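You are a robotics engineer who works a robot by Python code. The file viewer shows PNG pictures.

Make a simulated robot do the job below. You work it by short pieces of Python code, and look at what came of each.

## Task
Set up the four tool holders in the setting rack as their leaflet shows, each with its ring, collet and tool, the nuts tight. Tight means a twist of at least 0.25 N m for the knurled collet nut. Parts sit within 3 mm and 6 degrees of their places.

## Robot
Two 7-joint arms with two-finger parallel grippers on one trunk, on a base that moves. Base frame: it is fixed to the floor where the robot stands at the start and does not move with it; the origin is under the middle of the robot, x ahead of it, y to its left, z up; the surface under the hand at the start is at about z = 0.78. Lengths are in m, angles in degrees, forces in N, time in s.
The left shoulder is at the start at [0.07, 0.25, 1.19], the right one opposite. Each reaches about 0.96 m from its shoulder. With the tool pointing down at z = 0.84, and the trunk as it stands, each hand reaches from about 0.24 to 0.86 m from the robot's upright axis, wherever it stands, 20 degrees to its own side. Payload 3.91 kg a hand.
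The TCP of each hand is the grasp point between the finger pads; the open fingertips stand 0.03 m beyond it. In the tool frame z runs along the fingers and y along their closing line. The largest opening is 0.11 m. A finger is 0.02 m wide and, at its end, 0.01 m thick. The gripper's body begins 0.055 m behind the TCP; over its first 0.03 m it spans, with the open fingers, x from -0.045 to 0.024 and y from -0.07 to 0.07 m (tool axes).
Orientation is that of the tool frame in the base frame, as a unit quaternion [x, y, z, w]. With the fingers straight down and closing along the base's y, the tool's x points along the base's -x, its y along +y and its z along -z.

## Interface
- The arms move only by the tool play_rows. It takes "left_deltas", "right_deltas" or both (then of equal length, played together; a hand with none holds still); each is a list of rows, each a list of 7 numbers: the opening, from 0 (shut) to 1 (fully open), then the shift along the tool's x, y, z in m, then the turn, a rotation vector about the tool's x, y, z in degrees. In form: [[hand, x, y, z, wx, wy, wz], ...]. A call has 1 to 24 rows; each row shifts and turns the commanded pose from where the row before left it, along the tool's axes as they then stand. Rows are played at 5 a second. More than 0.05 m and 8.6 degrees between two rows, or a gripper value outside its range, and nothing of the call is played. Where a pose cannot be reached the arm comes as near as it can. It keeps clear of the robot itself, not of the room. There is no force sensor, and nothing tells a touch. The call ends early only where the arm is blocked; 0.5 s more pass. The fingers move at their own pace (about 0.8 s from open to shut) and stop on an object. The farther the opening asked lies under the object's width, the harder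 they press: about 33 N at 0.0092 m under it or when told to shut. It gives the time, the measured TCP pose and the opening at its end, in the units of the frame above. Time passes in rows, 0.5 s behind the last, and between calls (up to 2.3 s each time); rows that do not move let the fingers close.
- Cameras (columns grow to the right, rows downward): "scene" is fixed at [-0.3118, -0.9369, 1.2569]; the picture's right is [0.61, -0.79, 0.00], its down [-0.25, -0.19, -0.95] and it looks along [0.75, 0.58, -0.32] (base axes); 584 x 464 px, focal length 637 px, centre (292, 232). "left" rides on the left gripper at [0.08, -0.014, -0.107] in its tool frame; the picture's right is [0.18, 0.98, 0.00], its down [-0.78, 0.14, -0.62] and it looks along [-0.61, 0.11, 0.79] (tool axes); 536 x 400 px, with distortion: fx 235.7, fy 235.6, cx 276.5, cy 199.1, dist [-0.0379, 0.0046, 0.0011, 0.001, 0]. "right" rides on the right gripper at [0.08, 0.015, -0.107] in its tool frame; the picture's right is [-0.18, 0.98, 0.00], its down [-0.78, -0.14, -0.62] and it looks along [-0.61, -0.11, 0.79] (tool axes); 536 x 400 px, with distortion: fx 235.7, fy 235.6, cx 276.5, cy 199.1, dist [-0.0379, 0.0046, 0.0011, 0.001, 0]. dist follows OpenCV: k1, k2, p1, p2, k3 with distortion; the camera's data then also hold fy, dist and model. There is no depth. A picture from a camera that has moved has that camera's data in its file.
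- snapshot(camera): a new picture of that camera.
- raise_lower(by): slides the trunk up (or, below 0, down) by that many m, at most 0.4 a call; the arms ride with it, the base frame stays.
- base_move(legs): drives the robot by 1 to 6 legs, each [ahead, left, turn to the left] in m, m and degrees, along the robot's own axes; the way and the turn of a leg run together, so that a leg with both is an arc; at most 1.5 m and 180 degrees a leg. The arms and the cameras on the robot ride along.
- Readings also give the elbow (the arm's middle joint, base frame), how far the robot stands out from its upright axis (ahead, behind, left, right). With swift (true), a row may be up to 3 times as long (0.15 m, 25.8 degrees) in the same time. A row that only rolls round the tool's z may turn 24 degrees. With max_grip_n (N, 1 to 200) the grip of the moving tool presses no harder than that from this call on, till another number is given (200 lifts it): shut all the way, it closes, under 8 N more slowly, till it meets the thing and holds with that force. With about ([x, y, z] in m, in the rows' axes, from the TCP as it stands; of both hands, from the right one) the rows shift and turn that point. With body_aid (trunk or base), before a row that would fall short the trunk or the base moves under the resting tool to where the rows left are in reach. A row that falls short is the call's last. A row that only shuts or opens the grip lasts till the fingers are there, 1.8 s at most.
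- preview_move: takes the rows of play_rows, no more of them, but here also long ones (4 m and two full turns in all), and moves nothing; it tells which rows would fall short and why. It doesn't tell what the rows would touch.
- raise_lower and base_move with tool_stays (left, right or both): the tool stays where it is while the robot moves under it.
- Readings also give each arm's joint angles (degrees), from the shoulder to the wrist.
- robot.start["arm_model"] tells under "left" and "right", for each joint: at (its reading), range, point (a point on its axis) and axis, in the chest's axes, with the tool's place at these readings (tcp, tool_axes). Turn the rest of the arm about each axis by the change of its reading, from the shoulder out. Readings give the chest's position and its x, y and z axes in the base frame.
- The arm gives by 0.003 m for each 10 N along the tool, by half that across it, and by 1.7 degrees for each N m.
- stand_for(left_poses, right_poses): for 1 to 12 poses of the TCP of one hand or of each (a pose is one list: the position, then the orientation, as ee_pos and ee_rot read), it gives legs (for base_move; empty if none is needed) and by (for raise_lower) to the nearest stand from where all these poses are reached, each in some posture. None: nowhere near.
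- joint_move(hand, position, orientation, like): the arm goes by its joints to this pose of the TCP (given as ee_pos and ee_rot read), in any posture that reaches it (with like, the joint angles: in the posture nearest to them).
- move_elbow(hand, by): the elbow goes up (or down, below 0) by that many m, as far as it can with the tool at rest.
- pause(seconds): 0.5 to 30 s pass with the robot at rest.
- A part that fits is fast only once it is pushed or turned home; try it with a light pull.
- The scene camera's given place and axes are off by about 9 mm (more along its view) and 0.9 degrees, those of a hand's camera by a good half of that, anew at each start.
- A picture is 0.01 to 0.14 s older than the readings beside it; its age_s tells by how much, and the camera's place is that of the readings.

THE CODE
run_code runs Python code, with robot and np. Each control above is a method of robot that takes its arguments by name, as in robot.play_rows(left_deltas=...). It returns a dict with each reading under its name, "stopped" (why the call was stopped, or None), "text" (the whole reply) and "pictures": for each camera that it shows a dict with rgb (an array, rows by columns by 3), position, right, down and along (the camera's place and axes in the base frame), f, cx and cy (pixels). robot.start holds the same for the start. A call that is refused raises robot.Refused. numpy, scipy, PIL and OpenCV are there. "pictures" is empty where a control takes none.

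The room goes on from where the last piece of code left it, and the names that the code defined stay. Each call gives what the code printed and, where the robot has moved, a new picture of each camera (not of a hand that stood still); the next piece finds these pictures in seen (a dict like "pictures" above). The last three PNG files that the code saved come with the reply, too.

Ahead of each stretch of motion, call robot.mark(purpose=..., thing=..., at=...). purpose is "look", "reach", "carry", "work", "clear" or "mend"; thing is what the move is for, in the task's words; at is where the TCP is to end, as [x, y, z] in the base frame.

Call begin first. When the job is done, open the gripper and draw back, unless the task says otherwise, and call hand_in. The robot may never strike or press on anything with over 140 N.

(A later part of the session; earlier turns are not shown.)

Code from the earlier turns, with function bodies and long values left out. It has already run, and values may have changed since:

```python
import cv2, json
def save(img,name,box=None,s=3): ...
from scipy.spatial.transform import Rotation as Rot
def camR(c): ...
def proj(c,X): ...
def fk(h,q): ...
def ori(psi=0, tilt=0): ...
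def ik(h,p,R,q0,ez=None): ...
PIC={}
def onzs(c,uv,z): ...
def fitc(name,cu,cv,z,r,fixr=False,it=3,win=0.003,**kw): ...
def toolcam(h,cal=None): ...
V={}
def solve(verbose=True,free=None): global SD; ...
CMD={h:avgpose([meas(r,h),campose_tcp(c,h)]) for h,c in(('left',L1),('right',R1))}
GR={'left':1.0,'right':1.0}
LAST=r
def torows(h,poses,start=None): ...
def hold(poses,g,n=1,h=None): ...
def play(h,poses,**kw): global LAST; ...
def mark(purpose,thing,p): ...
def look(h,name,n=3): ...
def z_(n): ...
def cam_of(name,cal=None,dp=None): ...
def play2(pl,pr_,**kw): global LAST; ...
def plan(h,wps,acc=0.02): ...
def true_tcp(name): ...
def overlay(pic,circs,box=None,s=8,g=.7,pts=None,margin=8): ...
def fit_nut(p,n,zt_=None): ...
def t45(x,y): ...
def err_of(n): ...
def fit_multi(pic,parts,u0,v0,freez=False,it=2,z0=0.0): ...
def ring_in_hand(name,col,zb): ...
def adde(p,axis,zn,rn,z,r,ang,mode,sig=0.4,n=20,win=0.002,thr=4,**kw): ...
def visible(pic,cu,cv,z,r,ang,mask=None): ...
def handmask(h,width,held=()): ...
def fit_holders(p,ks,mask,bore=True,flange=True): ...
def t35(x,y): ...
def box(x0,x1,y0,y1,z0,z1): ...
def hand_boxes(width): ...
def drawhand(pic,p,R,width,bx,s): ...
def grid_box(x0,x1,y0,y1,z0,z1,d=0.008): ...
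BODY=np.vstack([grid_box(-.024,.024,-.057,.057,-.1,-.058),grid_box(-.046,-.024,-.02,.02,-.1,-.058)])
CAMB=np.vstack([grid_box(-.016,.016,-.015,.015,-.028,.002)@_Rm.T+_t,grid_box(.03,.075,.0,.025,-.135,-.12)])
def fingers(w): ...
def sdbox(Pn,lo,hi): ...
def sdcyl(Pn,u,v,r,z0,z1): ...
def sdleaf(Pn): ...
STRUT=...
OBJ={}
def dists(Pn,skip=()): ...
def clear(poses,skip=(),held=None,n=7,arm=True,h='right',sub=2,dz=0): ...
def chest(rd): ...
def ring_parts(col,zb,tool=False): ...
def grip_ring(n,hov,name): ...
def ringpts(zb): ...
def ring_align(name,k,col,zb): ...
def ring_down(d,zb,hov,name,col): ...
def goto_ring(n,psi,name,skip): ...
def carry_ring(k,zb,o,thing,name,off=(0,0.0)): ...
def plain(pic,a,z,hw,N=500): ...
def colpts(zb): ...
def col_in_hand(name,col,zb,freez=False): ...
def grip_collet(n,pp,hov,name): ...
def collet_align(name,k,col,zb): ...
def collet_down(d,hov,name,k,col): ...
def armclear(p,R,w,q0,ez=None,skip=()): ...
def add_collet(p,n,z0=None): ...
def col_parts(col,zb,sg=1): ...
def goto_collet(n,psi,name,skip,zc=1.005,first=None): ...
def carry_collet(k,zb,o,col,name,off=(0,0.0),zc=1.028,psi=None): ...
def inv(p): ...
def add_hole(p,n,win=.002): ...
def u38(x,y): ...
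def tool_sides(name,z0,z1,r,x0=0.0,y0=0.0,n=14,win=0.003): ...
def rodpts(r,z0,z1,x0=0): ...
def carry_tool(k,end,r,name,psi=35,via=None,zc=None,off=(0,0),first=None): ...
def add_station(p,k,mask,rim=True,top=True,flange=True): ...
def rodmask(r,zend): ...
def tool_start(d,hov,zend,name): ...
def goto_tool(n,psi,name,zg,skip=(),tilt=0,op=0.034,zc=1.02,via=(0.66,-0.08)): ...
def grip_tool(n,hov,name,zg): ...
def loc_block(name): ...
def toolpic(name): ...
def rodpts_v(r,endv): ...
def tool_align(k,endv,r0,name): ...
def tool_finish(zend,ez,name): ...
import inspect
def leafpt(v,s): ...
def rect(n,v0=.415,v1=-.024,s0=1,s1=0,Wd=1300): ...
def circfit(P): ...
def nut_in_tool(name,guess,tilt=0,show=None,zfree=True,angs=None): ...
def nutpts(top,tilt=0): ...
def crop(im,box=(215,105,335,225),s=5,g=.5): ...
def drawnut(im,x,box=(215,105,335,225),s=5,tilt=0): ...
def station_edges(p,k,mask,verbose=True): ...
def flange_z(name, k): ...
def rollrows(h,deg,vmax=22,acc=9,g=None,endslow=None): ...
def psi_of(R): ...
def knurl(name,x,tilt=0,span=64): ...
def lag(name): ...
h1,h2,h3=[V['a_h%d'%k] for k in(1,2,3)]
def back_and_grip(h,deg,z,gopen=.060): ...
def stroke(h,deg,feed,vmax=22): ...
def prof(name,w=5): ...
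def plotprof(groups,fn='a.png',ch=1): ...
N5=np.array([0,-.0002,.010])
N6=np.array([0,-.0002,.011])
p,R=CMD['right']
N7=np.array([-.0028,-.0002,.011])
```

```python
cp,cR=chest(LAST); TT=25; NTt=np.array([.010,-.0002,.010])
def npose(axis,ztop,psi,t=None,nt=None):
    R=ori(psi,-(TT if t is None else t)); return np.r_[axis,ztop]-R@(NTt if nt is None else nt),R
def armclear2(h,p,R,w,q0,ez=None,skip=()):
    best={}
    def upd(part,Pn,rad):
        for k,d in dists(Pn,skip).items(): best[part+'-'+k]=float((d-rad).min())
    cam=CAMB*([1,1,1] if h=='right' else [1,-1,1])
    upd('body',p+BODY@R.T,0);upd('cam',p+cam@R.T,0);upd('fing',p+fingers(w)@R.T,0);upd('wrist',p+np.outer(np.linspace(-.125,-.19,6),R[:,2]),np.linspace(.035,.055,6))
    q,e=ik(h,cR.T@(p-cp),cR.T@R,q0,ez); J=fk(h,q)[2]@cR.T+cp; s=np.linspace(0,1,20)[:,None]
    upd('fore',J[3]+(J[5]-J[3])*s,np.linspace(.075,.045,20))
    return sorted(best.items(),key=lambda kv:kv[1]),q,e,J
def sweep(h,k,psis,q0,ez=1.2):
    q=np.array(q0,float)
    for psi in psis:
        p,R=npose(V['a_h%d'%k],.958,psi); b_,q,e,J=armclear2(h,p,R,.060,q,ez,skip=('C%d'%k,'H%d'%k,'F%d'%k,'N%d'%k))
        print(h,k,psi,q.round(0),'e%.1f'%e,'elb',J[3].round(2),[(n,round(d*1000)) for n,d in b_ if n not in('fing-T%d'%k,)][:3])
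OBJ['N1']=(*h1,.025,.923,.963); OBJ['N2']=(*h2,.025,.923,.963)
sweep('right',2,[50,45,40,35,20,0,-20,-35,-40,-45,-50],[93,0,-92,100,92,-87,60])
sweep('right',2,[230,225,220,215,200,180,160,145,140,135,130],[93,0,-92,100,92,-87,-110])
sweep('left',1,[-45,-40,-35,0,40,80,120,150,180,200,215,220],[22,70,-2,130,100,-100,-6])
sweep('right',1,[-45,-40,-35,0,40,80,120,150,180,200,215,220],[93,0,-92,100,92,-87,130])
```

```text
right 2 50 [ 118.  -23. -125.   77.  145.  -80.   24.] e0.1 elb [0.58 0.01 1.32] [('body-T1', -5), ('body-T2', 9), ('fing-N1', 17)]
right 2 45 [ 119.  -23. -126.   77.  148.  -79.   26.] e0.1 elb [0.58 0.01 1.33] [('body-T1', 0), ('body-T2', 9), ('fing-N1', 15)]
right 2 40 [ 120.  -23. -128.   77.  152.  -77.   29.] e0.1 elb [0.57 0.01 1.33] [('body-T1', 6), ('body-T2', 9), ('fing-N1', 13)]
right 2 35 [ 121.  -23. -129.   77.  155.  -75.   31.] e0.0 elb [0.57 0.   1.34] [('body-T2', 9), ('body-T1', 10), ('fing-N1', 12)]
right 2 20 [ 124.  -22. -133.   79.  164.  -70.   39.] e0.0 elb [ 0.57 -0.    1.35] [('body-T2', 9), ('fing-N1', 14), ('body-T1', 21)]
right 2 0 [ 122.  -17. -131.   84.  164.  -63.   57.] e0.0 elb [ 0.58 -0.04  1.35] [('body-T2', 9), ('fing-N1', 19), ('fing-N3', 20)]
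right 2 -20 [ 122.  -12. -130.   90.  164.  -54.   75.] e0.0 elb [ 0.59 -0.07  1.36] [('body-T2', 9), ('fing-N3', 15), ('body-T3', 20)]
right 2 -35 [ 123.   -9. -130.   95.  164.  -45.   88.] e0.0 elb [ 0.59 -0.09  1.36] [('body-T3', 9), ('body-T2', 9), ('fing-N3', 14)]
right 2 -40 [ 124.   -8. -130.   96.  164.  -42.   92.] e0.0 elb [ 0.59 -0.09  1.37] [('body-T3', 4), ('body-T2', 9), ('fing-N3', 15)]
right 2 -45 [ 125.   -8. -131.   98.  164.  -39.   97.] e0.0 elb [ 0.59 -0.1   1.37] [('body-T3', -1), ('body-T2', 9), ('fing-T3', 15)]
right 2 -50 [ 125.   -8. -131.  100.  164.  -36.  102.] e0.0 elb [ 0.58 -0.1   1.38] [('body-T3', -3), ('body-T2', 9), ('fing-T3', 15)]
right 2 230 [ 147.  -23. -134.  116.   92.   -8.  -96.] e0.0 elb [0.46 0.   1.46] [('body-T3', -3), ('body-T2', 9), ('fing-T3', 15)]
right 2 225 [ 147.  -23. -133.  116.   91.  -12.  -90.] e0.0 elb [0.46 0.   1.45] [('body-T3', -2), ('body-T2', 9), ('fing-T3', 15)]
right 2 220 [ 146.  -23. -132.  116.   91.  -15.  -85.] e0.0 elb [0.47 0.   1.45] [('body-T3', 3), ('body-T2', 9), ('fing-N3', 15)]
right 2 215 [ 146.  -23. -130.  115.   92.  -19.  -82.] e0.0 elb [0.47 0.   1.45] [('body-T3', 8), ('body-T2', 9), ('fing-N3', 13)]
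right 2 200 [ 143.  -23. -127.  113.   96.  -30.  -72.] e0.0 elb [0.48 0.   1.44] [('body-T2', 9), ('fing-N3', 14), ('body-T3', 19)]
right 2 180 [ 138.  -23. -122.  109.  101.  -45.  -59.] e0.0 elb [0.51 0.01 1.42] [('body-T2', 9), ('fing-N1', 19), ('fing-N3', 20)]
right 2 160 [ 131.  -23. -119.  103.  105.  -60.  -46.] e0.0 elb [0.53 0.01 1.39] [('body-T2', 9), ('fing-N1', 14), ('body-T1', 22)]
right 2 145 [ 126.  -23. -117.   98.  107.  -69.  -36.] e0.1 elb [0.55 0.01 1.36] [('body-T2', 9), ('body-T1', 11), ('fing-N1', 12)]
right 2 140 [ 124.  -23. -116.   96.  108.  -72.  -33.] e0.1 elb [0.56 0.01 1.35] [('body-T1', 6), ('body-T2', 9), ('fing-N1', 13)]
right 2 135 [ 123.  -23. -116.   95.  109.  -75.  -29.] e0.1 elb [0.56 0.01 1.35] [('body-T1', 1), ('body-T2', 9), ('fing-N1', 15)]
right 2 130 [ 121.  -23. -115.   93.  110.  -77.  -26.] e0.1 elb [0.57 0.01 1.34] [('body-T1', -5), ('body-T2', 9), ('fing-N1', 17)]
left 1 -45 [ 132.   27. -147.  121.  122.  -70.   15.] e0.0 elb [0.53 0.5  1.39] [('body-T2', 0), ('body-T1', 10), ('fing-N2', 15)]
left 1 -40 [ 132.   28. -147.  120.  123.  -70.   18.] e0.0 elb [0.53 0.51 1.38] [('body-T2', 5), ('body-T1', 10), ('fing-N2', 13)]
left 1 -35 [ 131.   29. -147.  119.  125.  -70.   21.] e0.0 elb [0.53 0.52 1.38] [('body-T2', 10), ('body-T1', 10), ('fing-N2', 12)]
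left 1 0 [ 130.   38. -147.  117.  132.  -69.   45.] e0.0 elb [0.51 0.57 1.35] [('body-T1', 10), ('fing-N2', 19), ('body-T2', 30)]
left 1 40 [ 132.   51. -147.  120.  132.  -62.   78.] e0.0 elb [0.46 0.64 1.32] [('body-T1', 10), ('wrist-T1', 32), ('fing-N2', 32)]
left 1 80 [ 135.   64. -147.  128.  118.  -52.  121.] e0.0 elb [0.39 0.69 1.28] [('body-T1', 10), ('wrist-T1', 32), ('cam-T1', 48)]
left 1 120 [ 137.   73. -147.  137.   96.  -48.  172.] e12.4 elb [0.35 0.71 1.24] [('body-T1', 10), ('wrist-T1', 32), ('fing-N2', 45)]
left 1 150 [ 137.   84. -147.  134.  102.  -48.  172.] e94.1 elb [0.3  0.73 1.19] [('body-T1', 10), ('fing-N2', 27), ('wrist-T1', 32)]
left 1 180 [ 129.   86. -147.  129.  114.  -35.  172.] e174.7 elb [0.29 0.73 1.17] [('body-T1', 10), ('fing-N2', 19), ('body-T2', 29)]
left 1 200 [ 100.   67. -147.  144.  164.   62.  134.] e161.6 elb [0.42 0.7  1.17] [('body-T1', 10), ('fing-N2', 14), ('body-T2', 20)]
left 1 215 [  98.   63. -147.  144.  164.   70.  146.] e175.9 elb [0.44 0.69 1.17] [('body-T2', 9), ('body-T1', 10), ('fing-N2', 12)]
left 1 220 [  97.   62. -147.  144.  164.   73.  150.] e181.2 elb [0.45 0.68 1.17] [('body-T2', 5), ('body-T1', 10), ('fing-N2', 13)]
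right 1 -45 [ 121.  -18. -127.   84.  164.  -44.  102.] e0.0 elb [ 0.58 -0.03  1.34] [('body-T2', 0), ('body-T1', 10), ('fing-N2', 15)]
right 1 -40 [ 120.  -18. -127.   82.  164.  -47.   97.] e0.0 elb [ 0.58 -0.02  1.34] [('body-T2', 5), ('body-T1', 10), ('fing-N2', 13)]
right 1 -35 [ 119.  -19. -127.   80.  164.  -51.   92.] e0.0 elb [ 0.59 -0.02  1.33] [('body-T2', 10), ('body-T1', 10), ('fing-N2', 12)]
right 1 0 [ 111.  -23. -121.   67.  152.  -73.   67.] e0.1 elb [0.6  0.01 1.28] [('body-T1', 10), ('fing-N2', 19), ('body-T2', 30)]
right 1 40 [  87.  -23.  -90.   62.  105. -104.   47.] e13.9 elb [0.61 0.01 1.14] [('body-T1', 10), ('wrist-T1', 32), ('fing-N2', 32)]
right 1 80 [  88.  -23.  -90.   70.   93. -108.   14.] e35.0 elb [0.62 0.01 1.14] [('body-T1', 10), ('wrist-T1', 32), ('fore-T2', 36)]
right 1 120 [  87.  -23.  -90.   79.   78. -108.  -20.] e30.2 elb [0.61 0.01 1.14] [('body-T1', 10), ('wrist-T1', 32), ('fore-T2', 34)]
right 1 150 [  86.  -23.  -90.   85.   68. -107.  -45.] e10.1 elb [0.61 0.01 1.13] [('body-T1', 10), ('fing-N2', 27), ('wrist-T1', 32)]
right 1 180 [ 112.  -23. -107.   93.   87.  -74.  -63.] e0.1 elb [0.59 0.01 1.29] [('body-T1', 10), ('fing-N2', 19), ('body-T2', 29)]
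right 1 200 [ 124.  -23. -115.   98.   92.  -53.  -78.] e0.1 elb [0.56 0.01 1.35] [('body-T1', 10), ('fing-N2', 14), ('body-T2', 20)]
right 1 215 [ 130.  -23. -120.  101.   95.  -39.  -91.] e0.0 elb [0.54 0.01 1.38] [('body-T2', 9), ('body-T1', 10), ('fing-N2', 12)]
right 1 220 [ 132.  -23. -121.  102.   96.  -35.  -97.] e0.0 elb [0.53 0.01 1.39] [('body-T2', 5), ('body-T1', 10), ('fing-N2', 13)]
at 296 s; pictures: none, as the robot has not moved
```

```python
def sweep(h,k,psis,q0,ez=.04):
    q=np.array(q0,float)
    for psi in psis:
        p,R=npose(V['a_h%d'%k],.958,psi); b_,q,e,J=armclear2(h,p,R,.060,q,ez,skip=('C%d'%k,'H%d'%k,'F%d'%k,'N%d'%k))
        print(h,k,psi,q.round(0),'e%.1f'%e,'elb',J[3].round(2),[(n,round(d*1000)) for n,d in b_ if n not in('fing-T%d'%k,'body-T%d'%k,'wrist-T%d'%k)][:2])
sweep('right',2,[38,20,0,-20,-38],[93,0,-92,100,92,-87,60])
sweep('right',2,[218,200,180,160,142],[93,0,-92,100,92,-87,-110])
sweep('left',2,[38,20,0,-20,-38],[90,50,-90,120,100,-100,-6])
sweep('left',2,[218,200,180,160,142],[90,50,-90,120,100,-100,-6])
sweep('left',1,[-38,0,40,80,120,150,180,200,218],[90,50,-90,120,100,-100,-6])
sweep('left',1,[218,200,180,150,120,80,40,0,-38],[90,50,-90,120,100,-100,-100])
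sweep('right',1,[-38,0,40,80,120,150,180,200,218],[93,0,-92,100,92,-87,130])
```

```text
right 2 38 [  96.  -12. -100.   77.  118.  -96.   50.] e0.0 elb [ 0.64 -0.06  1.2 ] [('body-T1', 8), ('fing-N1', 12)]
right 2 20 [  96.   -9. -101.   79.  121.  -90.   65.] e0.0 elb [ 0.65 -0.09  1.2 ] [('fing-N1', 14), ('body-T1', 21)]
right 2 0 [  96.   -4. -100.   84.  123.  -82.   83.] e0.0 elb [ 0.65 -0.12  1.2 ] [('fing-N1', 19), ('fing-N3', 20)]
right 2 -20 [  96.    1. -100.   90.  121.  -73.  102.] e0.0 elb [ 0.65 -0.15  1.2 ] [('fing-N3', 15), ('body-T3', 20)]
right 2 -38 [  96.    5. -100.   96.  117.  -65.  122.] e0.0 elb [ 0.65 -0.18  1.2 ] [('body-T3', 6), ('fing-N3', 14)]
right 2 218 [ 96.   1. -98. 116.  67. -75. -99.] e0.0 elb [ 0.65 -0.16  1.2 ] [('body-T3', 5), ('fing-N3', 14)]
right 2 200 [ 96.  -3. -98. 113.  67. -84. -80.] e0.0 elb [ 0.65 -0.12  1.2 ] [('fing-N3', 14), ('body-T3', 19)]
right 2 180 [ 96.  -8. -98. 109.  71. -92. -62.] e0.0 elb [ 0.65 -0.09  1.2 ] [('fing-N1', 19), ('fing-N3', 20)]
right 2 160 [ 96. -12. -98. 103.  76. -98. -46.] e0.0 elb [ 0.64 -0.07  1.2 ] [('fing-N1', 14), ('body-T1', 22)]
right 2 142 [  96.  -14.  -98.   97.   82. -102.  -31.] e0.0 elb [ 0.64 -0.05  1.2 ] [('body-T1', 8), ('fing-N1', 13)]
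left 2 38 [  99.   51. -105.  120.  116.  -75.  100.] e0.0 elb [0.52 0.63 1.2 ] [('body-T1', 8), ('fing-N1', 12)]
left 2 20 [  98.   47. -104.  117.  117.  -82.   85.] e0.0 elb [0.54 0.61 1.2 ] [('fing-N1', 14), ('body-T1', 21)]
left 2 0 [  98.   42. -103.  115.  116.  -89.   70.] e0.0 elb [0.56 0.59 1.2 ] [('fing-N1', 19), ('fing-N3', 20)]
left 2 -20 [  97.   37. -102.  115.  113.  -95.   55.] e0.0 elb [0.58 0.56 1.2 ] [('fing-N3', 15), ('body-T3', 20)]
left 2 -38 [  97.   34. -102.  116.  109.  -99.   42.] e0.0 elb [0.59 0.54 1.2 ] [('body-T3', 6), ('fing-N3', 14)]
left 2 218 [  97.   35. -102.  139.   73. -100.  -39.] e0.0 elb [0.59 0.55 1.2 ] [('body-T3', 5), ('fing-N3', 14)]
left 2 200 [  97.   39. -103.  143.   66.  -95.  -56.] e0.0 elb [0.57 0.57 1.2 ] [('fing-N3', 14), ('body-T3', 19)]
left 2 180 [ 94.  46. -99. 144.  63. -88. -80.] e7.7 elb [0.54 0.61 1.18] [('fing-N1', 19), ('fing-N3', 20)]
left 2 160 [  92.   53.  -97.  144.   64.  -78. -107.] e10.3 elb [0.51 0.64 1.16] [('fing-N1', 14), ('body-T1', 22)]
left 2 142 [  97.   59. -103.  144.   68.  -66. -128.] e2.8 elb [0.48 0.67 1.18] [('body-T1', 8), ('fing-N1', 13)]
left 1 -38 [  98.   47. -104.  120.  105. -102.   33.] e0.0 elb [0.53 0.62 1.2 ] [('body-T2', 7), ('fing-N2', 13)]
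left 1 0 [ 100.   54. -106.  117.  114.  -93.   60.] e0.0 elb [0.5  0.65 1.2 ] [('fing-N2', 19), ('body-T2', 30)]
left 1 40 [ 103.   63. -109.  120.  117.  -79.   91.] e0.0 elb [0.44 0.68 1.2 ] [('fing-N2', 32), ('fing-H2', 37)]
left 1 80 [ 109.   73. -116.  128.  110.  -64.  128.] e0.0 elb [0.38 0.71 1.2 ] [('cam-T1', 48), ('fing-rack', 54)]
left 1 120 [ 137.   73. -147.  137.   96.  -48.  172.] e12.4 elb [0.35 0.71 1.24] [('fing-N2', 45), ('cam-T1', 48)]
left 1 150 [ 137.   84. -147.  134.  102.  -48.  172.] e94.1 elb [0.3  0.73 1.19] [('fing-N2', 27), ('fing-H2', 32)]
left 1 180 [ 129.   86. -147.  129.  114.  -35.  172.] e174.7 elb [0.29 0.73 1.17] [('fing-N2', 19), ('body-T2', 29)]
left 1 200 [ 100.   67. -147.  144.  164.   62.  134.] e161.6 elb [0.42 0.7  1.17] [('fing-N2', 14), ('body-T2', 20)]
left 1 218 [  97.   63. -147.  144.  164.   72.  149.] e179.1 elb [0.44 0.68 1.17] [('body-T2', 7), ('fing-N2', 12)]
left 1 218 [  99.   53. -105.  144.   67.  -97.  -51.] e0.0 elb [0.51 0.64 1.19] [('body-T2', 7), ('fing-N2', 12)]
left 1 200 [ 89.  59. -93. 144.  64. -95. -75.] e13.3 elb [0.48 0.67 1.15] [('fing-N2', 14), ('body-T2', 20)]
left 1 180 [  82.   66.  -85.  144.   65.  -86. -102.] e19.2 elb [0.43 0.69 1.13] [('fing-N2', 19), ('body-T2', 29)]
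left 1 150 [  85.   76.  -90.  144.   71.  -69. -140.] e6.2 elb [0.37 0.72 1.15] [('fing-N2', 27), ('fing-H2', 32)]
left 1 120 [ 136.   70. -147.  141.   85.  -47. -172.] e13.3 elb [0.37 0.7  1.25] [('fing-N2', 45), ('cam-T1', 48)]
left 1 80 [ 131.   54. -147.  144.   67.  -42. -172.] e108.0 elb [0.45 0.65 1.31] [('cam-T1', 48), ('fore-T1', 51)]
left 1 40 [ 129.   33. -147.  144.   52.  -39. -172.] e190.9 elb [0.53 0.54 1.36] [('fing-N2', 32), ('fing-H2', 37)]
left 1 0 [ 102.   53. -108.  117.  -66.   91. -120.] e0.0 elb [0.5  0.64 1.2 ] [('fing-N2', 19), ('body-T2', 30)]
left 1 -38 [  99.   47. -104.  119.  -75.  101. -147.] e0.0 elb [0.53 0.61 1.2 ] [('body-T2', 7), ('fing-N2', 13)]
right 1 -38 [  96.   -8. -100.   82.  119.  -66.  121.] e0.0 elb [ 0.65 -0.09  1.2 ] [('body-T2', 7), ('fing-N2', 13)]
right 1 0 [  96.  -18. -102.   67.  126.  -84.   79.] e0.0 elb [ 0.63 -0.03  1.2 ] [('fing-N2', 19), ('body-T2', 30)]
right 1 40 [  87.  -23.  -90.   62.  105. -104.   48.] e13.9 elb [0.61 0.01 1.14] [('fing-N2', 32), ('fing-H2', 37)]
right 1 80 [  88.  -23.  -90.   70.   93. -108.   14.] e35.0 elb [0.62 0.01 1.14] [('fore-T2', 36), ('cam-T1', 48)]
right 1 120 [  87.  -23.  -90.   79.   78. -109.  -20.] e30.2 elb [0.61 0.01 1.14] [('fore-T2', 33), ('fing-N2', 45)]
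right 1 150 [  85.  -23.  -90.   85.   68. -108.  -45.] e10.1 elb [0.61 0.01 1.13] [('fing-N2', 27), ('fing-H2', 32)]
right 1 180 [ 96. -20. -97.  93.  72. -90. -66.] e0.0 elb [ 0.62 -0.01  1.2 ] [('fing-N2', 19), ('body-T2', 29)]
right 1 200 [ 96. -15. -98.  98.  69. -82. -83.] e0.0 elb [ 0.63 -0.04  1.2 ] [('fing-N2', 14), ('body-T2', 20)]
right 1 218 [  96.  -11.  -98.  101.   69.  -74. -100.] e0.0 elb [ 0.64 -0.07  1.2 ] [('body-T2', 7), ('fing-N2', 12)]
at 296 s; pictures: none, as the robot has not moved
```

```python
tc=toolcam('right')
def ray(px):
    X=onzs(tc,np.array([px],float),0.0)[0]; d=X-tc['position']; return d
for px in [(105,255),(443,213),(75,308),(485,270),(62,325),(505,282)]:
    # intersect with x=0.024
    K=np.array([[tc['f'],0,tc['cx']],[0,tc['fy'],tc['cy']],[0,0,1]]); u_=cv2.undistortPoints(np.array([[px]],float),K,np.array(tc['dist']))[0,0]
    d=camR(tc)@[u_[0],u_[1],1]; s=(.024-tc['position'][0])/d[0]; print(px,(tc['position']+s*d).round(4))
def minclr(k,psi,t,nt,w=.058):
    p,R=npose(V['a_h%d'%k],.9575,psi,t,nt); sk=('C%d'%k,'H%d'%k,'F%d'%k,'N%d'%k,'T%d'%k); m=9
    for P_ in(BODY,fingers(w),CAMB):
        for n,d in dists(p+P_@R.T,sk).items(): m=min(m,d.min())
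    return m
for t,nt in((22,[.011,0,.012]),(25,[.010,0,.010]),(30,[.009,0,.010]),(35,[.009,0,.012]),(45,[.010,0,.014]),(45,[.010,0,.006]),(55,[.010,0,.01])):
    nt=np.array(nt); ok=[psi for psi in range(-50,51) if minclr(2,psi,t,nt)>=.007]; print(t,nt,min(ok),max(ok))
cp0=cp.copy()
for dv in(.15,.22):
    cp=cp0+[0,dv,0]; print('base shift',dv); sweep('right',1,[-36,0,40,80,120,150,180,216],[93,0,-92,100,92,-87,130])
cp=cp0
```

```text
(105, 255) [ 0.024  -0.0528 -0.0574]
(443, 213) [ 0.024   0.0532 -0.0574]
(75, 308) [ 0.024  -0.0504 -0.0759]
(485, 270) [ 0.024   0.0525 -0.076 ]
(62, 325) [ 0.024  -0.0509 -0.0805]
(505, 282) [ 0.024   0.0544 -0.0793]
22 [0.011 0.    0.012] -36 38
25 [0.01 0.   0.01] -36 38
30 [0.009 0.    0.01 ] -36 38
35 [0.009 0.    0.012] -36 38
45 [0.01  0.    0.014] -36 34
45 [0.01  0.    0.006] -36 34
55 [0.01 0.   0.01] -33 31
base shift 0.15
right 1 -36 [  96.   13. -100.  103.  116.  -67.  119.] e0.0 elb [ 0.65 -0.09  1.2 ] [('body-T2', 9), ('fing-N2', 12)]
right 1 0 [  96.    5. -100.   93.  121.  -82.   83.] e0.0 elb [ 0.65 -0.03  1.2 ] [('fing-N2', 19), ('body-T2', 30)]
right 1 40 [  96.   -4. -100.   87.  116.  -96.   50.] e0.0 elb [0.65 0.03 1.2 ] [('fing-N2', 32), ('fing-H2', 37)]
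right 1 80 [  96.   -8.  -99.   90.  104. -104.   18.] e0.0 elb [0.65 0.06 1.2 ] [('cam-T1', 48), ('fore-T1', 53)]
right 1 120 [  96.   -8.  -98.  100.   89. -104.  -12.] e0.0 elb [0.65 0.06 1.2 ] [('fing-N2', 45), ('cam-T1', 48)]
right 1 150 [  96.   -5.  -98.  110.   78. -101.  -36.] e0.0 elb [0.65 0.04 1.2 ] [('fing-N2', 27), ('fing-H2', 32)]
right 1 180 [ 96.   1. -98. 118.  69. -92. -61.] e0.0 elb [0.65 0.   1.2 ] [('fing-N2', 19), ('body-T2', 29)]
right 1 216 [ 96.  10. -99. 124.  65. -76. -97.] e0.0 elb [ 0.65 -0.06  1.2 ] [('body-T2', 8), ('fing-N2', 12)]
base shift 0.22
right 1 -36 [  96.   23. -101.  110.  115.  -68.  116.] e0.0 elb [ 0.63 -0.08  1.2 ] [('body-T2', 9), ('fing-N2', 12)]
right 1 0 [  96.   15. -101.  101.  119.  -83.   82.] e0.0 elb [ 0.65 -0.03  1.2 ] [('fing-N2', 19), ('body-T2', 30)]
right 1 40 [  96.    6. -100.   98.  114.  -96.   50.] e0.0 elb [0.65 0.03 1.2 ] [('fing-N2', 32), ('fing-H2', 37)]
right 1 80 [  96.    2.  -99.  102.  102. -104.   20.] e0.0 elb [0.65 0.06 1.2 ] [('cam-T1', 48), ('fore-T1', 54)]
right 1 120 [  96.    1.  -98.  111.   88. -105.  -11.] e0.0 elb [0.65 0.06 1.2 ] [('fing-N2', 45), ('cam-T1', 48)]
right 1 150 [  96.    5.  -98.  120.   77. -101.  -35.] e0.0 elb [0.65 0.04 1.2 ] [('fing-N2', 27), ('fing-H2', 32)]
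right 1 180 [ 96.  11. -99. 128.  68. -92. -62.] e0.0 elb [ 0.65 -0.    1.2 ] [('fing-N2', 19), ('body-T2', 29)]
right 1 216 [  96.   21. -100.  132.   64.  -75.  -99.] e0.0 elb [ 0.64 -0.07  1.2 ] [('body-T2', 8), ('fing-N2', 12)]
at 296 s; pictures: none, as the robot has not moved
```

```python
d_=V['a_nutD']; OBJ['nutD']=(*d_,.025,.779,.813)
for psi in(-80,-95,-105,-115,-125,-135):
  for dz in(0,.04):
    p,R=npose(d_,z_('nut')+dz,psi); b_,q,e,J=armclear2('right',p,R,.066,np.array([85,30,-95,70,90,-80,140]),-.03,skip=('nutD',))
    print(psi,dz,q.round(0),'e%.1f'%e,'elb',J[3].round(2),'wr',J[5].round(3),[(n,round(d*1000)) for n,d in b_ if n!='fing-table'][:5])
print(STRUT.data.min(0),STRUT.data.max(0))
best=[]
for n in PIC:
    if n[0]=='R' and not n.endswith('i'):
        c=cam_of(n); X=np.r_[d_,.81]; dd=(X-c['position'])@c['along']
        if dd>0.05:
            q=proj(c,X)[0]
            if 20<q[0]<516 and 10<q[1]<215: best.append((round(np.linalg.norm(X-c['position']),3),n))
print(sorted(best)[:8])
save(np.hstack([PIC[n][1]['rgb'] for _,n in sorted(best)[:2]]),'a.png',s=1.5)
```

```text
-80 0 [  86.   17. -114.   48.  131.  -62.   98.] e0.0 elb [ 0.64 -0.26  1.12] wr [ 0.953 -0.111  0.99 ] [('wrist-wall', 5), ('body-wall', 7), ('fing-leafbase', 9), ('fore-wall', 15), ('fing-wall', 19)]
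-80 0.04 [  85.   20. -104.   51.  122.  -67.  103.] e0.0 elb [ 0.64 -0.28  1.12] wr [ 0.953 -0.111  1.03 ] [('wrist-wall', 5), ('body-wall', 7), ('fore-wall', 15), ('fing-wall', 19), ('cam-wall', 44)]
-95 0 [  86.   21. -112.   57.  123.  -54.  118.] e0.0 elb [ 0.63 -0.29  1.12] wr [ 0.929 -0.112  0.99 ] [('fing-leafbase', 4), ('body-wall', 21), ('fing-wall', 27), ('wrist-wall', 29), ('cam-wall', 37)]
-95 0.04 [  85.   24. -103.   60.  116.  -60.  123.] e0.0 elb [ 0.63 -0.31  1.13] wr [ 0.929 -0.112  1.03 ] [('body-wall', 21), ('fing-wall', 27), ('wrist-wall', 29), ('cam-wall', 37), ('fore-wall', 39)]
-105 0 [  86.   23. -111.   62.  117.  -49.  133.] e0.0 elb [ 0.63 -0.31  1.12] wr [ 0.913 -0.109  0.99 ] [('fing-leafbase', 3), ('body-wall', 25), ('fing-wall', 29), ('cam-wall', 33), ('fing-block', 44)]
-105 0.04 [  85.   26. -103.   65.  110.  -55.  137.] e0.0 elb [ 0.62 -0.32  1.13] wr [ 0.913 -0.109  1.03 ] [('body-wall', 25), ('fing-wall', 29), ('cam-wall', 33), ('fing-leafbase', 43), ('wrist-wall', 45)]
-115 0 [  86.   25. -110.   66.  109.  -46.  149.] e0.0 elb [ 0.63 -0.32  1.13] wr [ 0.897 -0.104  0.99 ] [('fing-leafbase', 4), ('cam-wall', 30), ('body-wall', 31), ('fing-wall', 32), ('wrist-leaflet', 46)]
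-115 0.04 [  85.   27. -103.   69.  103.  -52.  152.] e0.0 elb [ 0.62 -0.33  1.13] wr [ 0.897 -0.104  1.03 ] [('cam-wall', 30), ('body-wall', 31), ('fing-wall', 32), ('wrist-leaflet', 36), ('fing-leafbase', 44)]
-125 0 [  86.   26. -110.   70.  100.  -44.  166.] e0.0 elb [ 0.62 -0.32  1.13] wr [ 0.883 -0.096  0.99 ] [('fing-leafbase', 5), ('cam-wall', 28), ('wrist-leaflet', 32), ('fing-wall', 36), ('body-wall', 39)]
-125 0.04 [  86.   28. -103.   73.   96.  -50.  168.] e0.0 elb [ 0.62 -0.34  1.13] wr [ 0.883 -0.096  1.03 ] [('wrist-leaflet', 23), ('cam-wall', 28), ('fore-leaflet', 33), ('fing-wall', 36), ('body-wall', 39)]
-135 0 [ 53.  21. -51.  73.  54. -74. 172.] e0.0 elb [ 0.57 -0.3   0.94] wr [ 0.871 -0.085  0.99 ] [('fing-leafbase', 7), ('wrist-leaflet', 17), ('fore-leaflet', 27), ('cam-wall', 28), ('fing-wall', 40)]
-135 0.04 [ 106.   16. -142.   76.  128.  -27.  172.] e0.0 elb [ 0.63 -0.27  1.25] wr [ 0.871 -0.085  1.03 ] [('wrist-leaflet', 9), ('fore-leaflet', 19), ('cam-wall', 28), ('body-leaflet', 40), ('fing-wall', 40)]
[0.7025 0.068  0.779 ] [0.877 0.328 0.96 ]
[(np.float64(0.073), 'R27'), (np.float64(0.117), 'R26'), (np.float64(0.281), 'R53'), (np.float64(0.447), 'R2'), (np.float64(0.503), 'R58'), (np.float64(0.52), 'R1'), (np.float64(0.522), 'R57'), (np.float64(0.528), 'R56')]
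at 296 s; pictures: a.png
```

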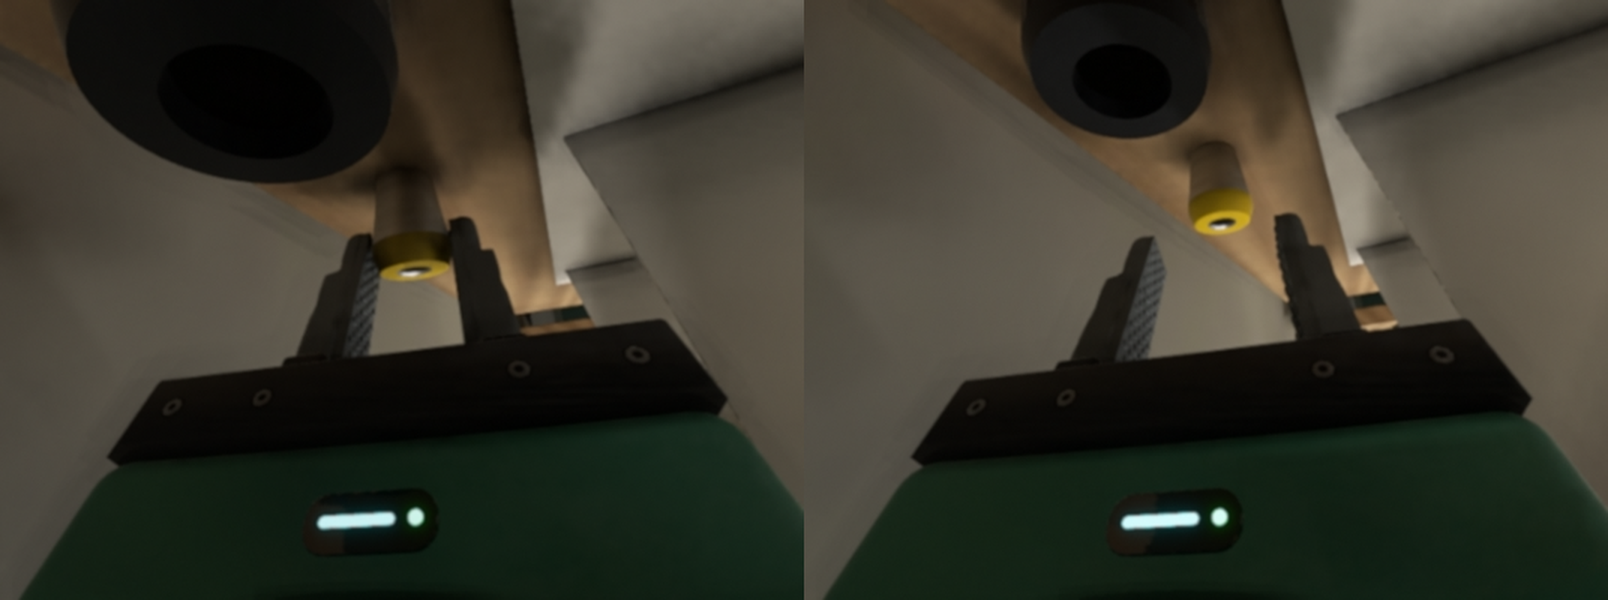

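```python
src=inspect.getsource(plan).replace('def plan(h,wps,acc=0.02):','def plan(h,wps,acc=0.02,rot=8.0):').replace('0.045/8.0','0.045/rot'); exec(src,globals())
p0,R0=CMD['right']; NTt=np.array([.010,-.0002,.011])
pH,RH=npose(d_,z_('nut')+.034,-107)
def path_D():
    return plan('right',[dict(p=p0+[0,0,.10],v=.035,b=.025),dict(p=[.72,-.12,1.07],R=ori(-45,-8),g=.066,b=.10),dict(p=pH+[-.005,-.035,.075],R=RH,b=.04),dict(p=pH+[0,0,.025],v=.03,b=.01),dict(p=pH,v=.018)],rot=11)
sv=(CMD['right'],GR['right']); GR['right']=0.064/.11
ps=path_D(); print(len(ps)); clear(ps,n=10,skip=('N3','H3','C3'))
CMD['right'],GR['right']=sv
rows=np.array(torows('right',ps)); print(np.linalg.norm(rows[:,1:4],axis=1).round(3),np.linalg.norm(rows[:,4:],axis=1).round(1))
print(robot.preview_move(right_deltas=torows('right',ps[:24]))['text'])
```

```text
22
fing-nutD 13 (row 21); body-T3 15 (row 0); fing-T3 19 (row 4); body-wall 26 (row 20); fing-N4 29 (row 0); fing-wall 30 (row 20); cam-wall 32 (row 20); fing-N2 32 (row 0); fing-T4 34 (row 4); body-T2 34 (row 0)
end joints [ 80.  27. -94.  65. 101. -59. 141.] elbow [ 0.62 -0.33  1.1 ]
[0.015 0.032 0.034 0.021 0.032 0.036 0.036 0.036 0.036 0.035 0.03  0.028 0.033 0.038 0.043 0.043 0.043 0.034 0.029 0.028 0.018 0.012] [ 0.   0.   0.   3.4  9.9 10.7 10.7 10.7 10.7 10.7 10.7 10.7 10.7 10.7 10.7 10.7 10.7  9.6  0.5  0.   0.   0. ]
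every row is in reach
at 296 s; pictures: scene
```

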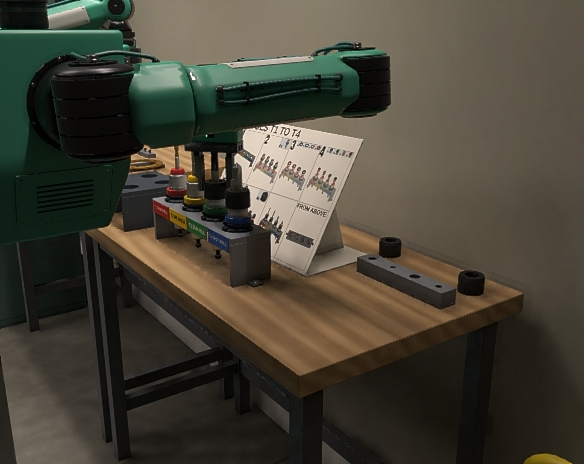

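```python
def path_D():
    return plan('right',[dict(p=p0+[0,0,.10],v=.045,b=.025),dict(p=[.72,-.12,1.07],R=ori(-40,-8),g=.066,b=.10),dict(p=pH+[-.005,-.035,.075],R=ori(-98,-23),b=.04),dict(p=pH+[0,0,.02],R=RH,v=.04,b=.01),dict(p=pH,v=.025)],rot=8.5,acc=.025)
sv=(CMD['right'],GR['right']); GR['right']=0.064/.11
ps=path_D(); print(len(ps)); mc=clear(ps,n=10,skip=('N3','H3','C3'))
CMD['right'],GR['right']=sv
rows=np.array(torows('right',ps)); print(np.linalg.norm(rows[:,1:4],axis=1).max(),np.linalg.norm(rows[:,4:],axis=1).max())
assert len(ps)<=24 and mc>.011
mark('clear','collet nut on T3',p0+[0,0,.10])
play('right',hold([],.064,1,'right'))
mark('reach','collet nut',npose(d_,z_('nut'),-107)[0])
play('right',path_D()); look('right','R103',4)
p,R=true_tcp('R103'); g0=R.T@(np.r_[d_,z_('nut')]-p); print(g0)
x=nut_in_tool('R103',g0,tilt=-TT,show='a.png')
```

```text
23
fing-nutD 13 (row 22); body-T3 17 (row 0); fing-T3 18 (row 3); body-wall 26 (row 22); fing-N4 29 (row 0); fing-wall 30 (row 22); cam-wall 32 (row 22); fing-N2 33 (row 0); fing-T4 34 (row 4); body-T2 34 (row 0)
end joints [ 81.  27. -94.  65. 101. -59. 141.] elbow [ 0.62 -0.33  1.1 ]
0.041133971670433866 8.390875122588799
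right t 297.1 at [0.5993 0.1528 0.9694] err mm [ 3.1  1.  -1.1] deg [-0.11  0.2  -0.34] width 0.0639 q [93.3, 9.7, -92.7, 112.0, 92.4, -86.8, 60.3] elbow [ 0.66 -0.21  1.18] 
right t 302.3 at [ 0.9334 -0.0339  0.8499] err mm [ 0.5 -1.7 -2.9] deg [ 0.08  0.24 -0.25] width 0.0652 q [80.2, 27.3, -93.9, 66.9, 100.7, -58.3, 142.2] elbow [ 0.62 -0.33  1.1 ] 
R103 camera-derived TCP minus command, mm [-1.2 -0.8 -3.3] [ 0.1   0.4  -0.25]
[-0.0019 -0.0001  0.0395]
R103 nut top centre in tool frame mm [-2.68 -2.09 35.73] 60 21 rms 0.24
at 302 s; pictures: scene, right, a.png
```

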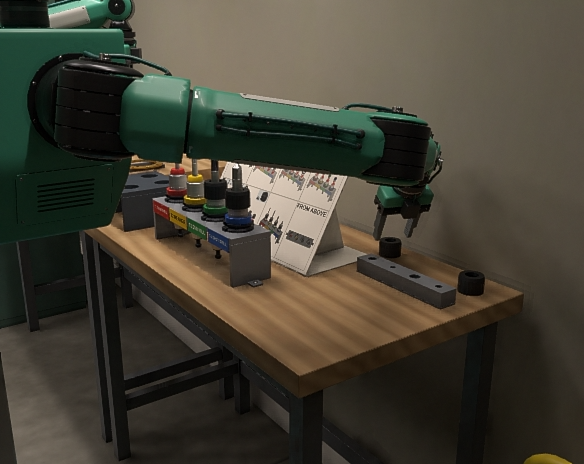

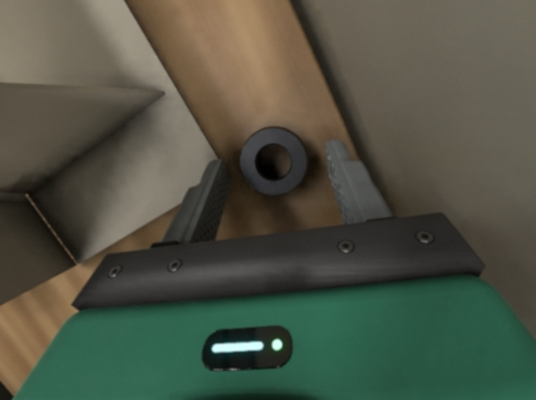

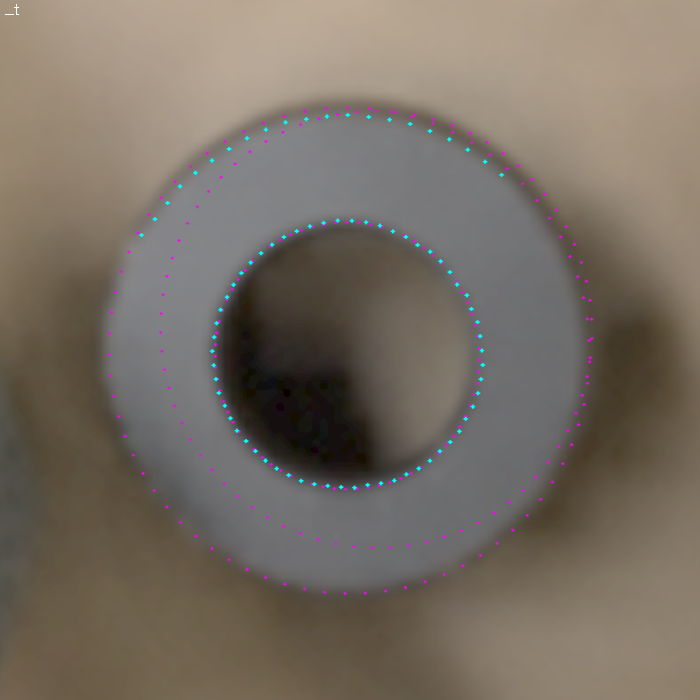

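```python
x=nut_in_tool('R103',g0,tilt=-TT,zfree=False)
c=cam_of('R103'); r=fitc('R103',*d_,z_('nut'),.023,mode='any',thr=3); print({k:v for k,v in r.items() if k!='e'})
p,R=CMD['right']; d=R@(x-NTt); print(d)
```

```text
R103 nut top centre in tool frame mm [-4.21 -2.59 38.47] 60 21 rms 0.25
{'u': np.float64(0.9337477999953164), 'v': np.float64(-0.019947609445610043), 'r': np.float64(0.02356721249180922), 'z': 0.8130717032816378, 'n': 48, 'rms': 0.2275277401019774}
[-0.0027 -0.0005 -0.0309]
at 302 s; pictures: none, as the robot has not moved
```

```python
d=np.array([-.0024,-.0004,-.0295])
ps=plan('right',[dict(p=p+[d[0],d[1],-.008],g=.061,v=.015,b=.004),dict(p=p+d,v=.012)])
play('right',ps); look('right','R104',4)
x=nut_in_tool('R104',NTt+[-.0005,0,.001],tilt=-TT,zfree=False); x=nut_in_tool('R104',NTt+[-.0005,0,.001],tilt=-TT,show='a.png')
```

```text
right t 303.2 at [ 0.9315 -0.0342  0.8216] err mm [ 1.  -1.6 -1.7] deg [-0.08  0.24 -0.26] width 0.0614 q [77.8, 26.8, -93.8, 65.7, 99.7, -56.6, 141.1] elbow [ 0.62 -0.33  1.08] 
R104 camera-derived TCP minus command, mm [-0.8 -0.2 -1.2] [-0.01  0.37 -0.27]
R104 nut top centre in tool frame mm [ 9.7  -0.34 12.09] 60 21 rms 0.21
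R104 nut top centre in tool frame mm [10.44 -0.14 10.83] 60 21 rms 0.2
at 303 s; pictures: scene, right, a.png
```

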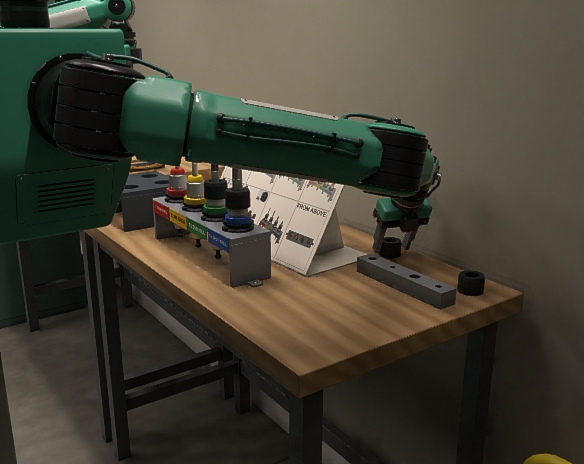

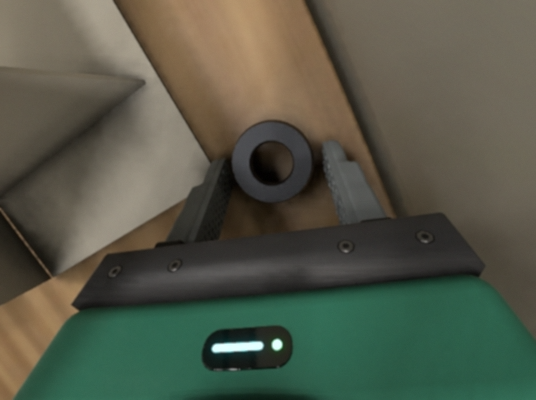

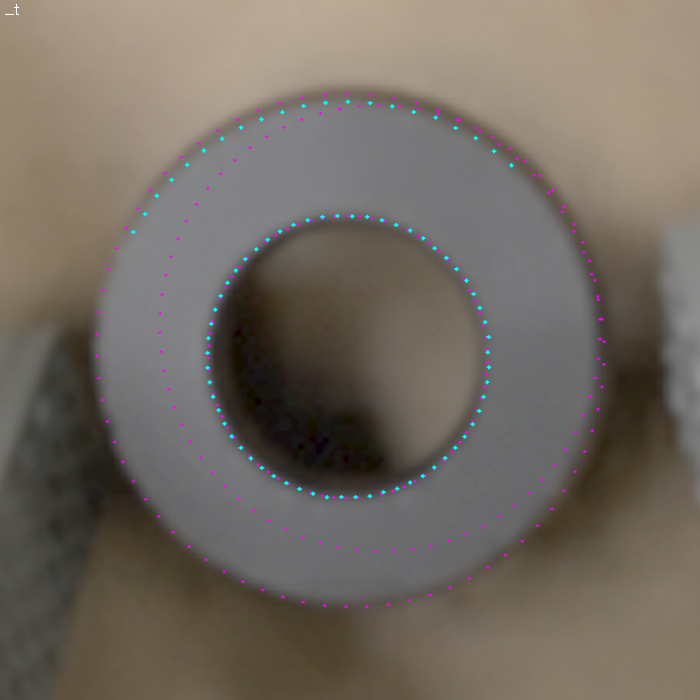

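```python
play('right',hold([],.039,2,'right')); OBJ.pop('nutD'); OBJ.pop('N1'); OBJ.pop('N2')
look('right','R105',3); NTt=nut_in_tool('R105',[.010,-.0003,.0115],tilt=-TT,zfree=False)
p0,R0=CMD['right']; e_=np.array([.001,.0012,0])
pT,RT=npose(h2,1.098,36); pT=pT-e_
def path_T2(): return plan('right',[dict(p=p0+[0,0,.03],v=.025,b=.015),dict(p=p0+[-.03,-.07,.13],R=ori(-88,-TT),b=.06),dict(p=[.68,-.08,1.12],R=ori(-25,-TT),b=.10),dict(p=pT+[0,0,.025],R=RT,b=.02),dict(p=pT,v=.02)],rot=8.5,acc=.022)
ps=path_T2(); print(len(ps)); mc=clear(ps,n=10,held=(.049,nutpts(NTt,-TT)))
print(robot.preview_move(right_deltas=torows('right',ps[:24]))['text'])
```

```text
right t 304.0 at [ 0.9314 -0.0346  0.8219] err mm [ 0.9 -2.  -1.4] deg [-0.02  0.3  -0.14] width 0.0491 q [77.8, 26.9, -93.8, 65.7, 99.7, -56.7, 141.1] elbow [ 0.62 -0.33  1.08] 
R105 camera-derived TCP minus command, mm [-1.  -0.7 -0.9] [-0.04  0.35 -0.24]
R105 nut top centre in tool frame mm [10.37  0.09 11.67] 60 21 rms 0.2
21
held-table 14 (row 0); fing-leafbase 18 (row 0); held-leafbase 20 (row 0); held-T2 21 (row 20); fing-table 21 (row 0); fing-T2 28 (row 20); body-wall 29 (row 0); held-leaflet 33 (row 6); fing-leaflet 34 (row 7); cam-wall 34 (row 0)
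end joints [  99.  -12.  -82.   75.  118. -113.   58.] elbow [ 0.64 -0.07  1.22]
every row is in reach
at 304 s; pictures: scene, right
```

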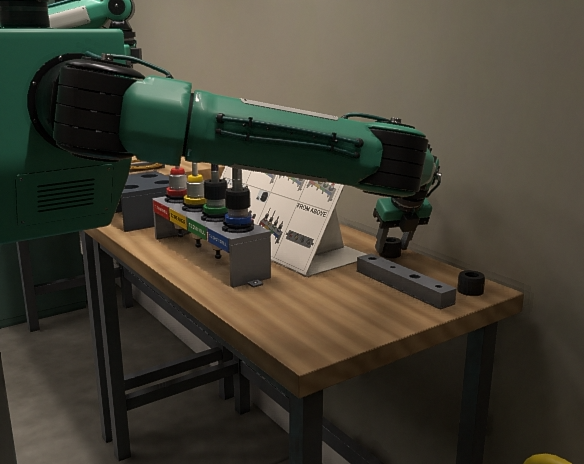

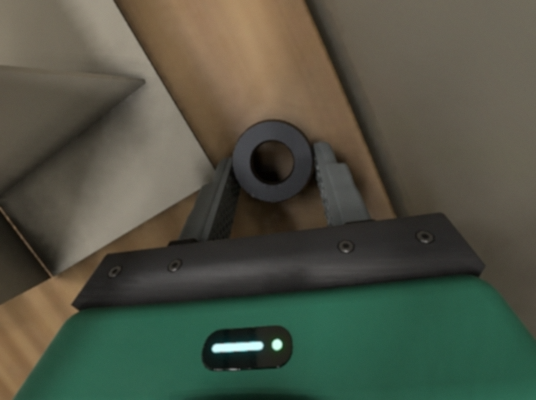

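```python
pT,RT=npose(h2,1.072,22); pT=pT-e_
def path_T2(): return plan('right',[dict(p=p0+[0,0,.03],v=.025,b=.015),dict(p=p0+[-.03,-.075,.13],R=ori(-90,-TT),b=.06),dict(p=[.68,-.08,1.12],R=ori(-35,-TT),b=.10),dict(p=pT+[0,0,.058],R=RT,b=.02),dict(p=pT+[0,0,.03],v=.02),dict(p=pT,v=.015)],rot=8.5,acc=.02)
ps=path_T2(); print(len(ps)); mc=clear(ps,n=10,held=(.049,nutpts(NTt,-TT)))
assert len(ps)<=24 and mc>.01
mark('carry','collet nut for T2',npose(h2,.963,37)[0])
play('right',ps); look('right','R106',4)
x=nut_in_tool('R106',NTt,tilt=-TT,zfree=False,show='a.png')
save(overlay('R106',[(*h2,z_('hold'),.0188),(*h2,z_('flB'),.0309),(*h2,1.051,.006),(*h1,z_('hold'),.0188),(*h1,z_('flB'),.0309),(*h3,z_('flB'),.0309),(*h3,.958,.023)],s=1000,margin=25,g=.6),'b.png',s=1)
```

```text
23
held-table 13 (row 0); held-T2 16 (row 21); fing-T2 17 (row 22); fing-leafbase 17 (row 0); held-leafbase 19 (row 0); fing-table 20 (row 0); body-wall 29 (row 0); cam-wall 34 (row 0); held-leaflet 35 (row 7); fing-leaflet 39 (row 7)
end joints [  96.   -9.  -83.   78.  118. -106.   70.] elbow [ 0.65 -0.09  1.2 ]
right t 309.1 at [0.611  0.2496 1.0761] err mm [ 0.4  1.4 -2.1] deg [ 0.03  0.09 -0.35] width 0.0491 q [101.7, -7.8, -89.4, 78.7, 124.5, -101.1, 67.9] elbow [ 0.64 -0.09  1.24] 
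R106 camera-derived TCP minus command, mm [ 1.1  1.7 -1.6] [-0.02  0.03 -0.32]
R106 nut top centre in tool frame mm [10.32  0.05 11.65] 59 21 rms 0.26
at 309 s; pictures: scene, right, a.png, b.png
```

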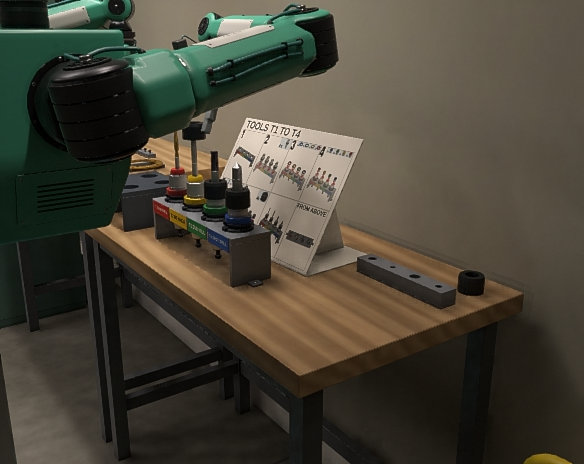

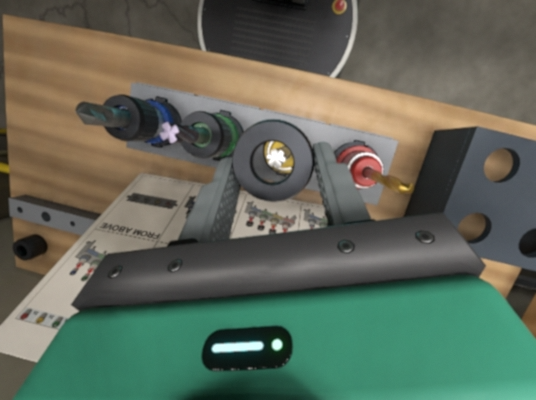

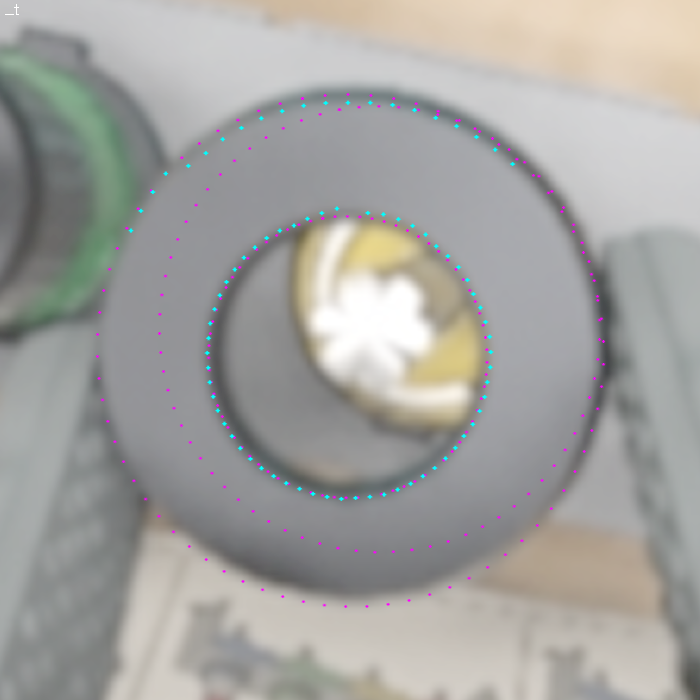

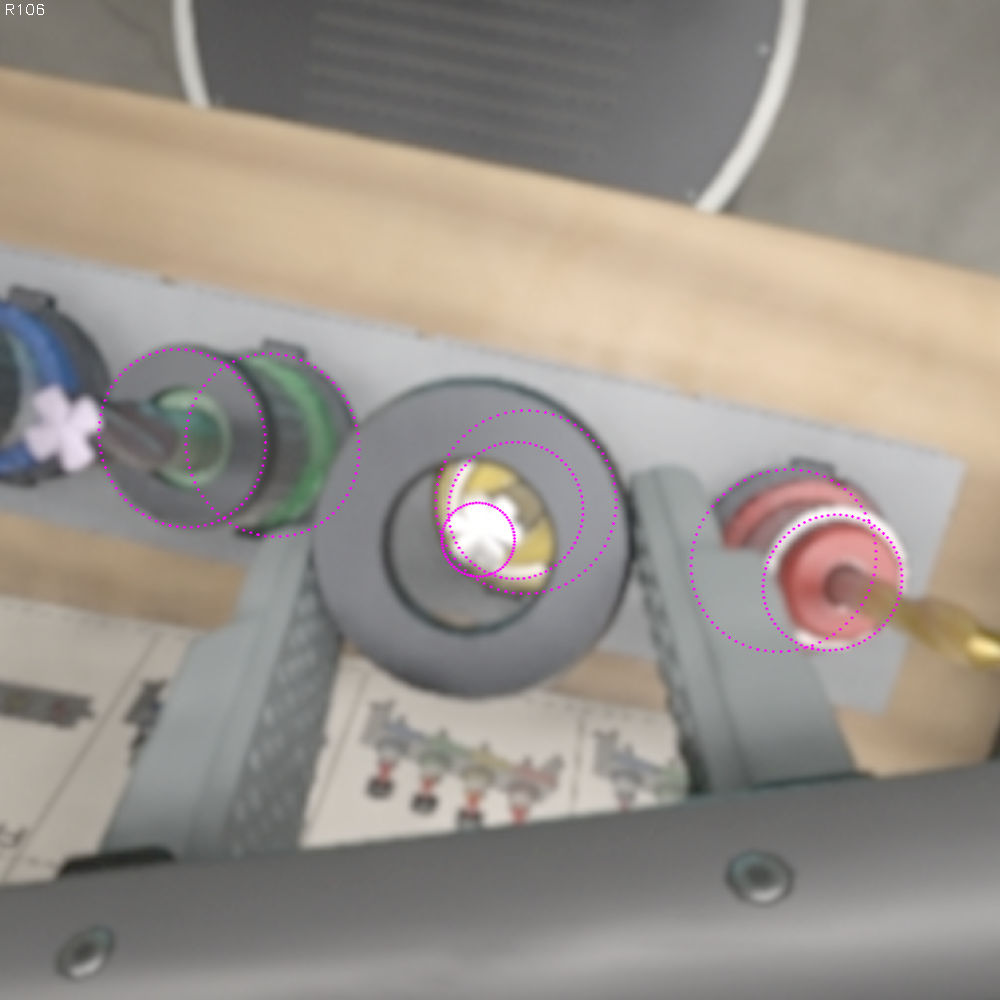

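```python
a1=V['a_h1']
E=adde('R106','h1','hold','rim2',0,.0183,np.r_[np.arange(120,240,6)],'ridge',sig=.6,n=14,thr=8)
solve(free=['dp_R106'],verbose=False); err_of('R106'); p,R=true_tcp('R106'); print('nut top',p+R@NTt,h2)
e_=np.array([.001,.0014,-.0017])
def ncmd(axis,ztop,psi): 
    p,R=npose(axis,ztop,psi); return p-e_,R
w=[dict(p=ncmd(h2,z,psi)[0],R=ncmd(h2,z,psi)[1],v=.016) for z,psi in((1.045,27),(1.02,32),(.995,37),(.98,37))]; w[-1]['v']=.008
ps=plan('right',w); print(len(ps)); clear(ps,n=8,skip=('C2','H2'))
play('right',ps); look('right','R107',4)
x=nut_in_tool('R107',NTt,tilt=-TT,zfree=False,show='a.png')
save(overlay('R107',[(*h2,z_('flB'),.0309),(*h2,1.051,.006),(*h2,.9543,.0142),(*h1,z_('hold'),.0188),(*h1,z_('flB'),.0309),(*h3,z_('flB'),.0309),(*h3,.958,.023)],s=1000,margin=25,g=.6),'b.png',s=1)
```

```text
R106 true [0.6117 0.2494 1.0763] err [ 1.2  1.2 -1.9] [-0.02  0.03 -0.35]
nut top [0.5984 0.2442 1.0701] [0.5982 0.2441]
8
body-T2 9 (row 7); body-T1 9 (row 7); fing-T2 12 (row 1); fing-T1 31 (row 6); fing-N3 37 (row 7); wrist-T2 41 (row 7); fing-C1 43 (row 7); fing-H1 45 (row 7)
end joints [  95.  -11.  -95.   78.  116. -100.   53.] elbow [ 0.65 -0.07  1.19]
right t 311.1 at [0.6093 0.2518 0.9864] err mm [ 0.6  0.6 -1.5] deg [ 0.22  0.18 -0.53] width 0.0491 q [94.7, -10.9, -95.1, 78.5, 115.6, -99.9, 53.5] elbow [ 0.65 -0.07  1.19] 
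R107 camera-derived TCP minus command, mm [ 1.4  1.1 -1.6] [ 0.12  0.04 -0.42]
R107 nut top centre in tool frame mm [10.42  0.13 11.7 ] 44 21 rms 0.32
at 311 s; pictures: scene, right, a.png, b.png
```

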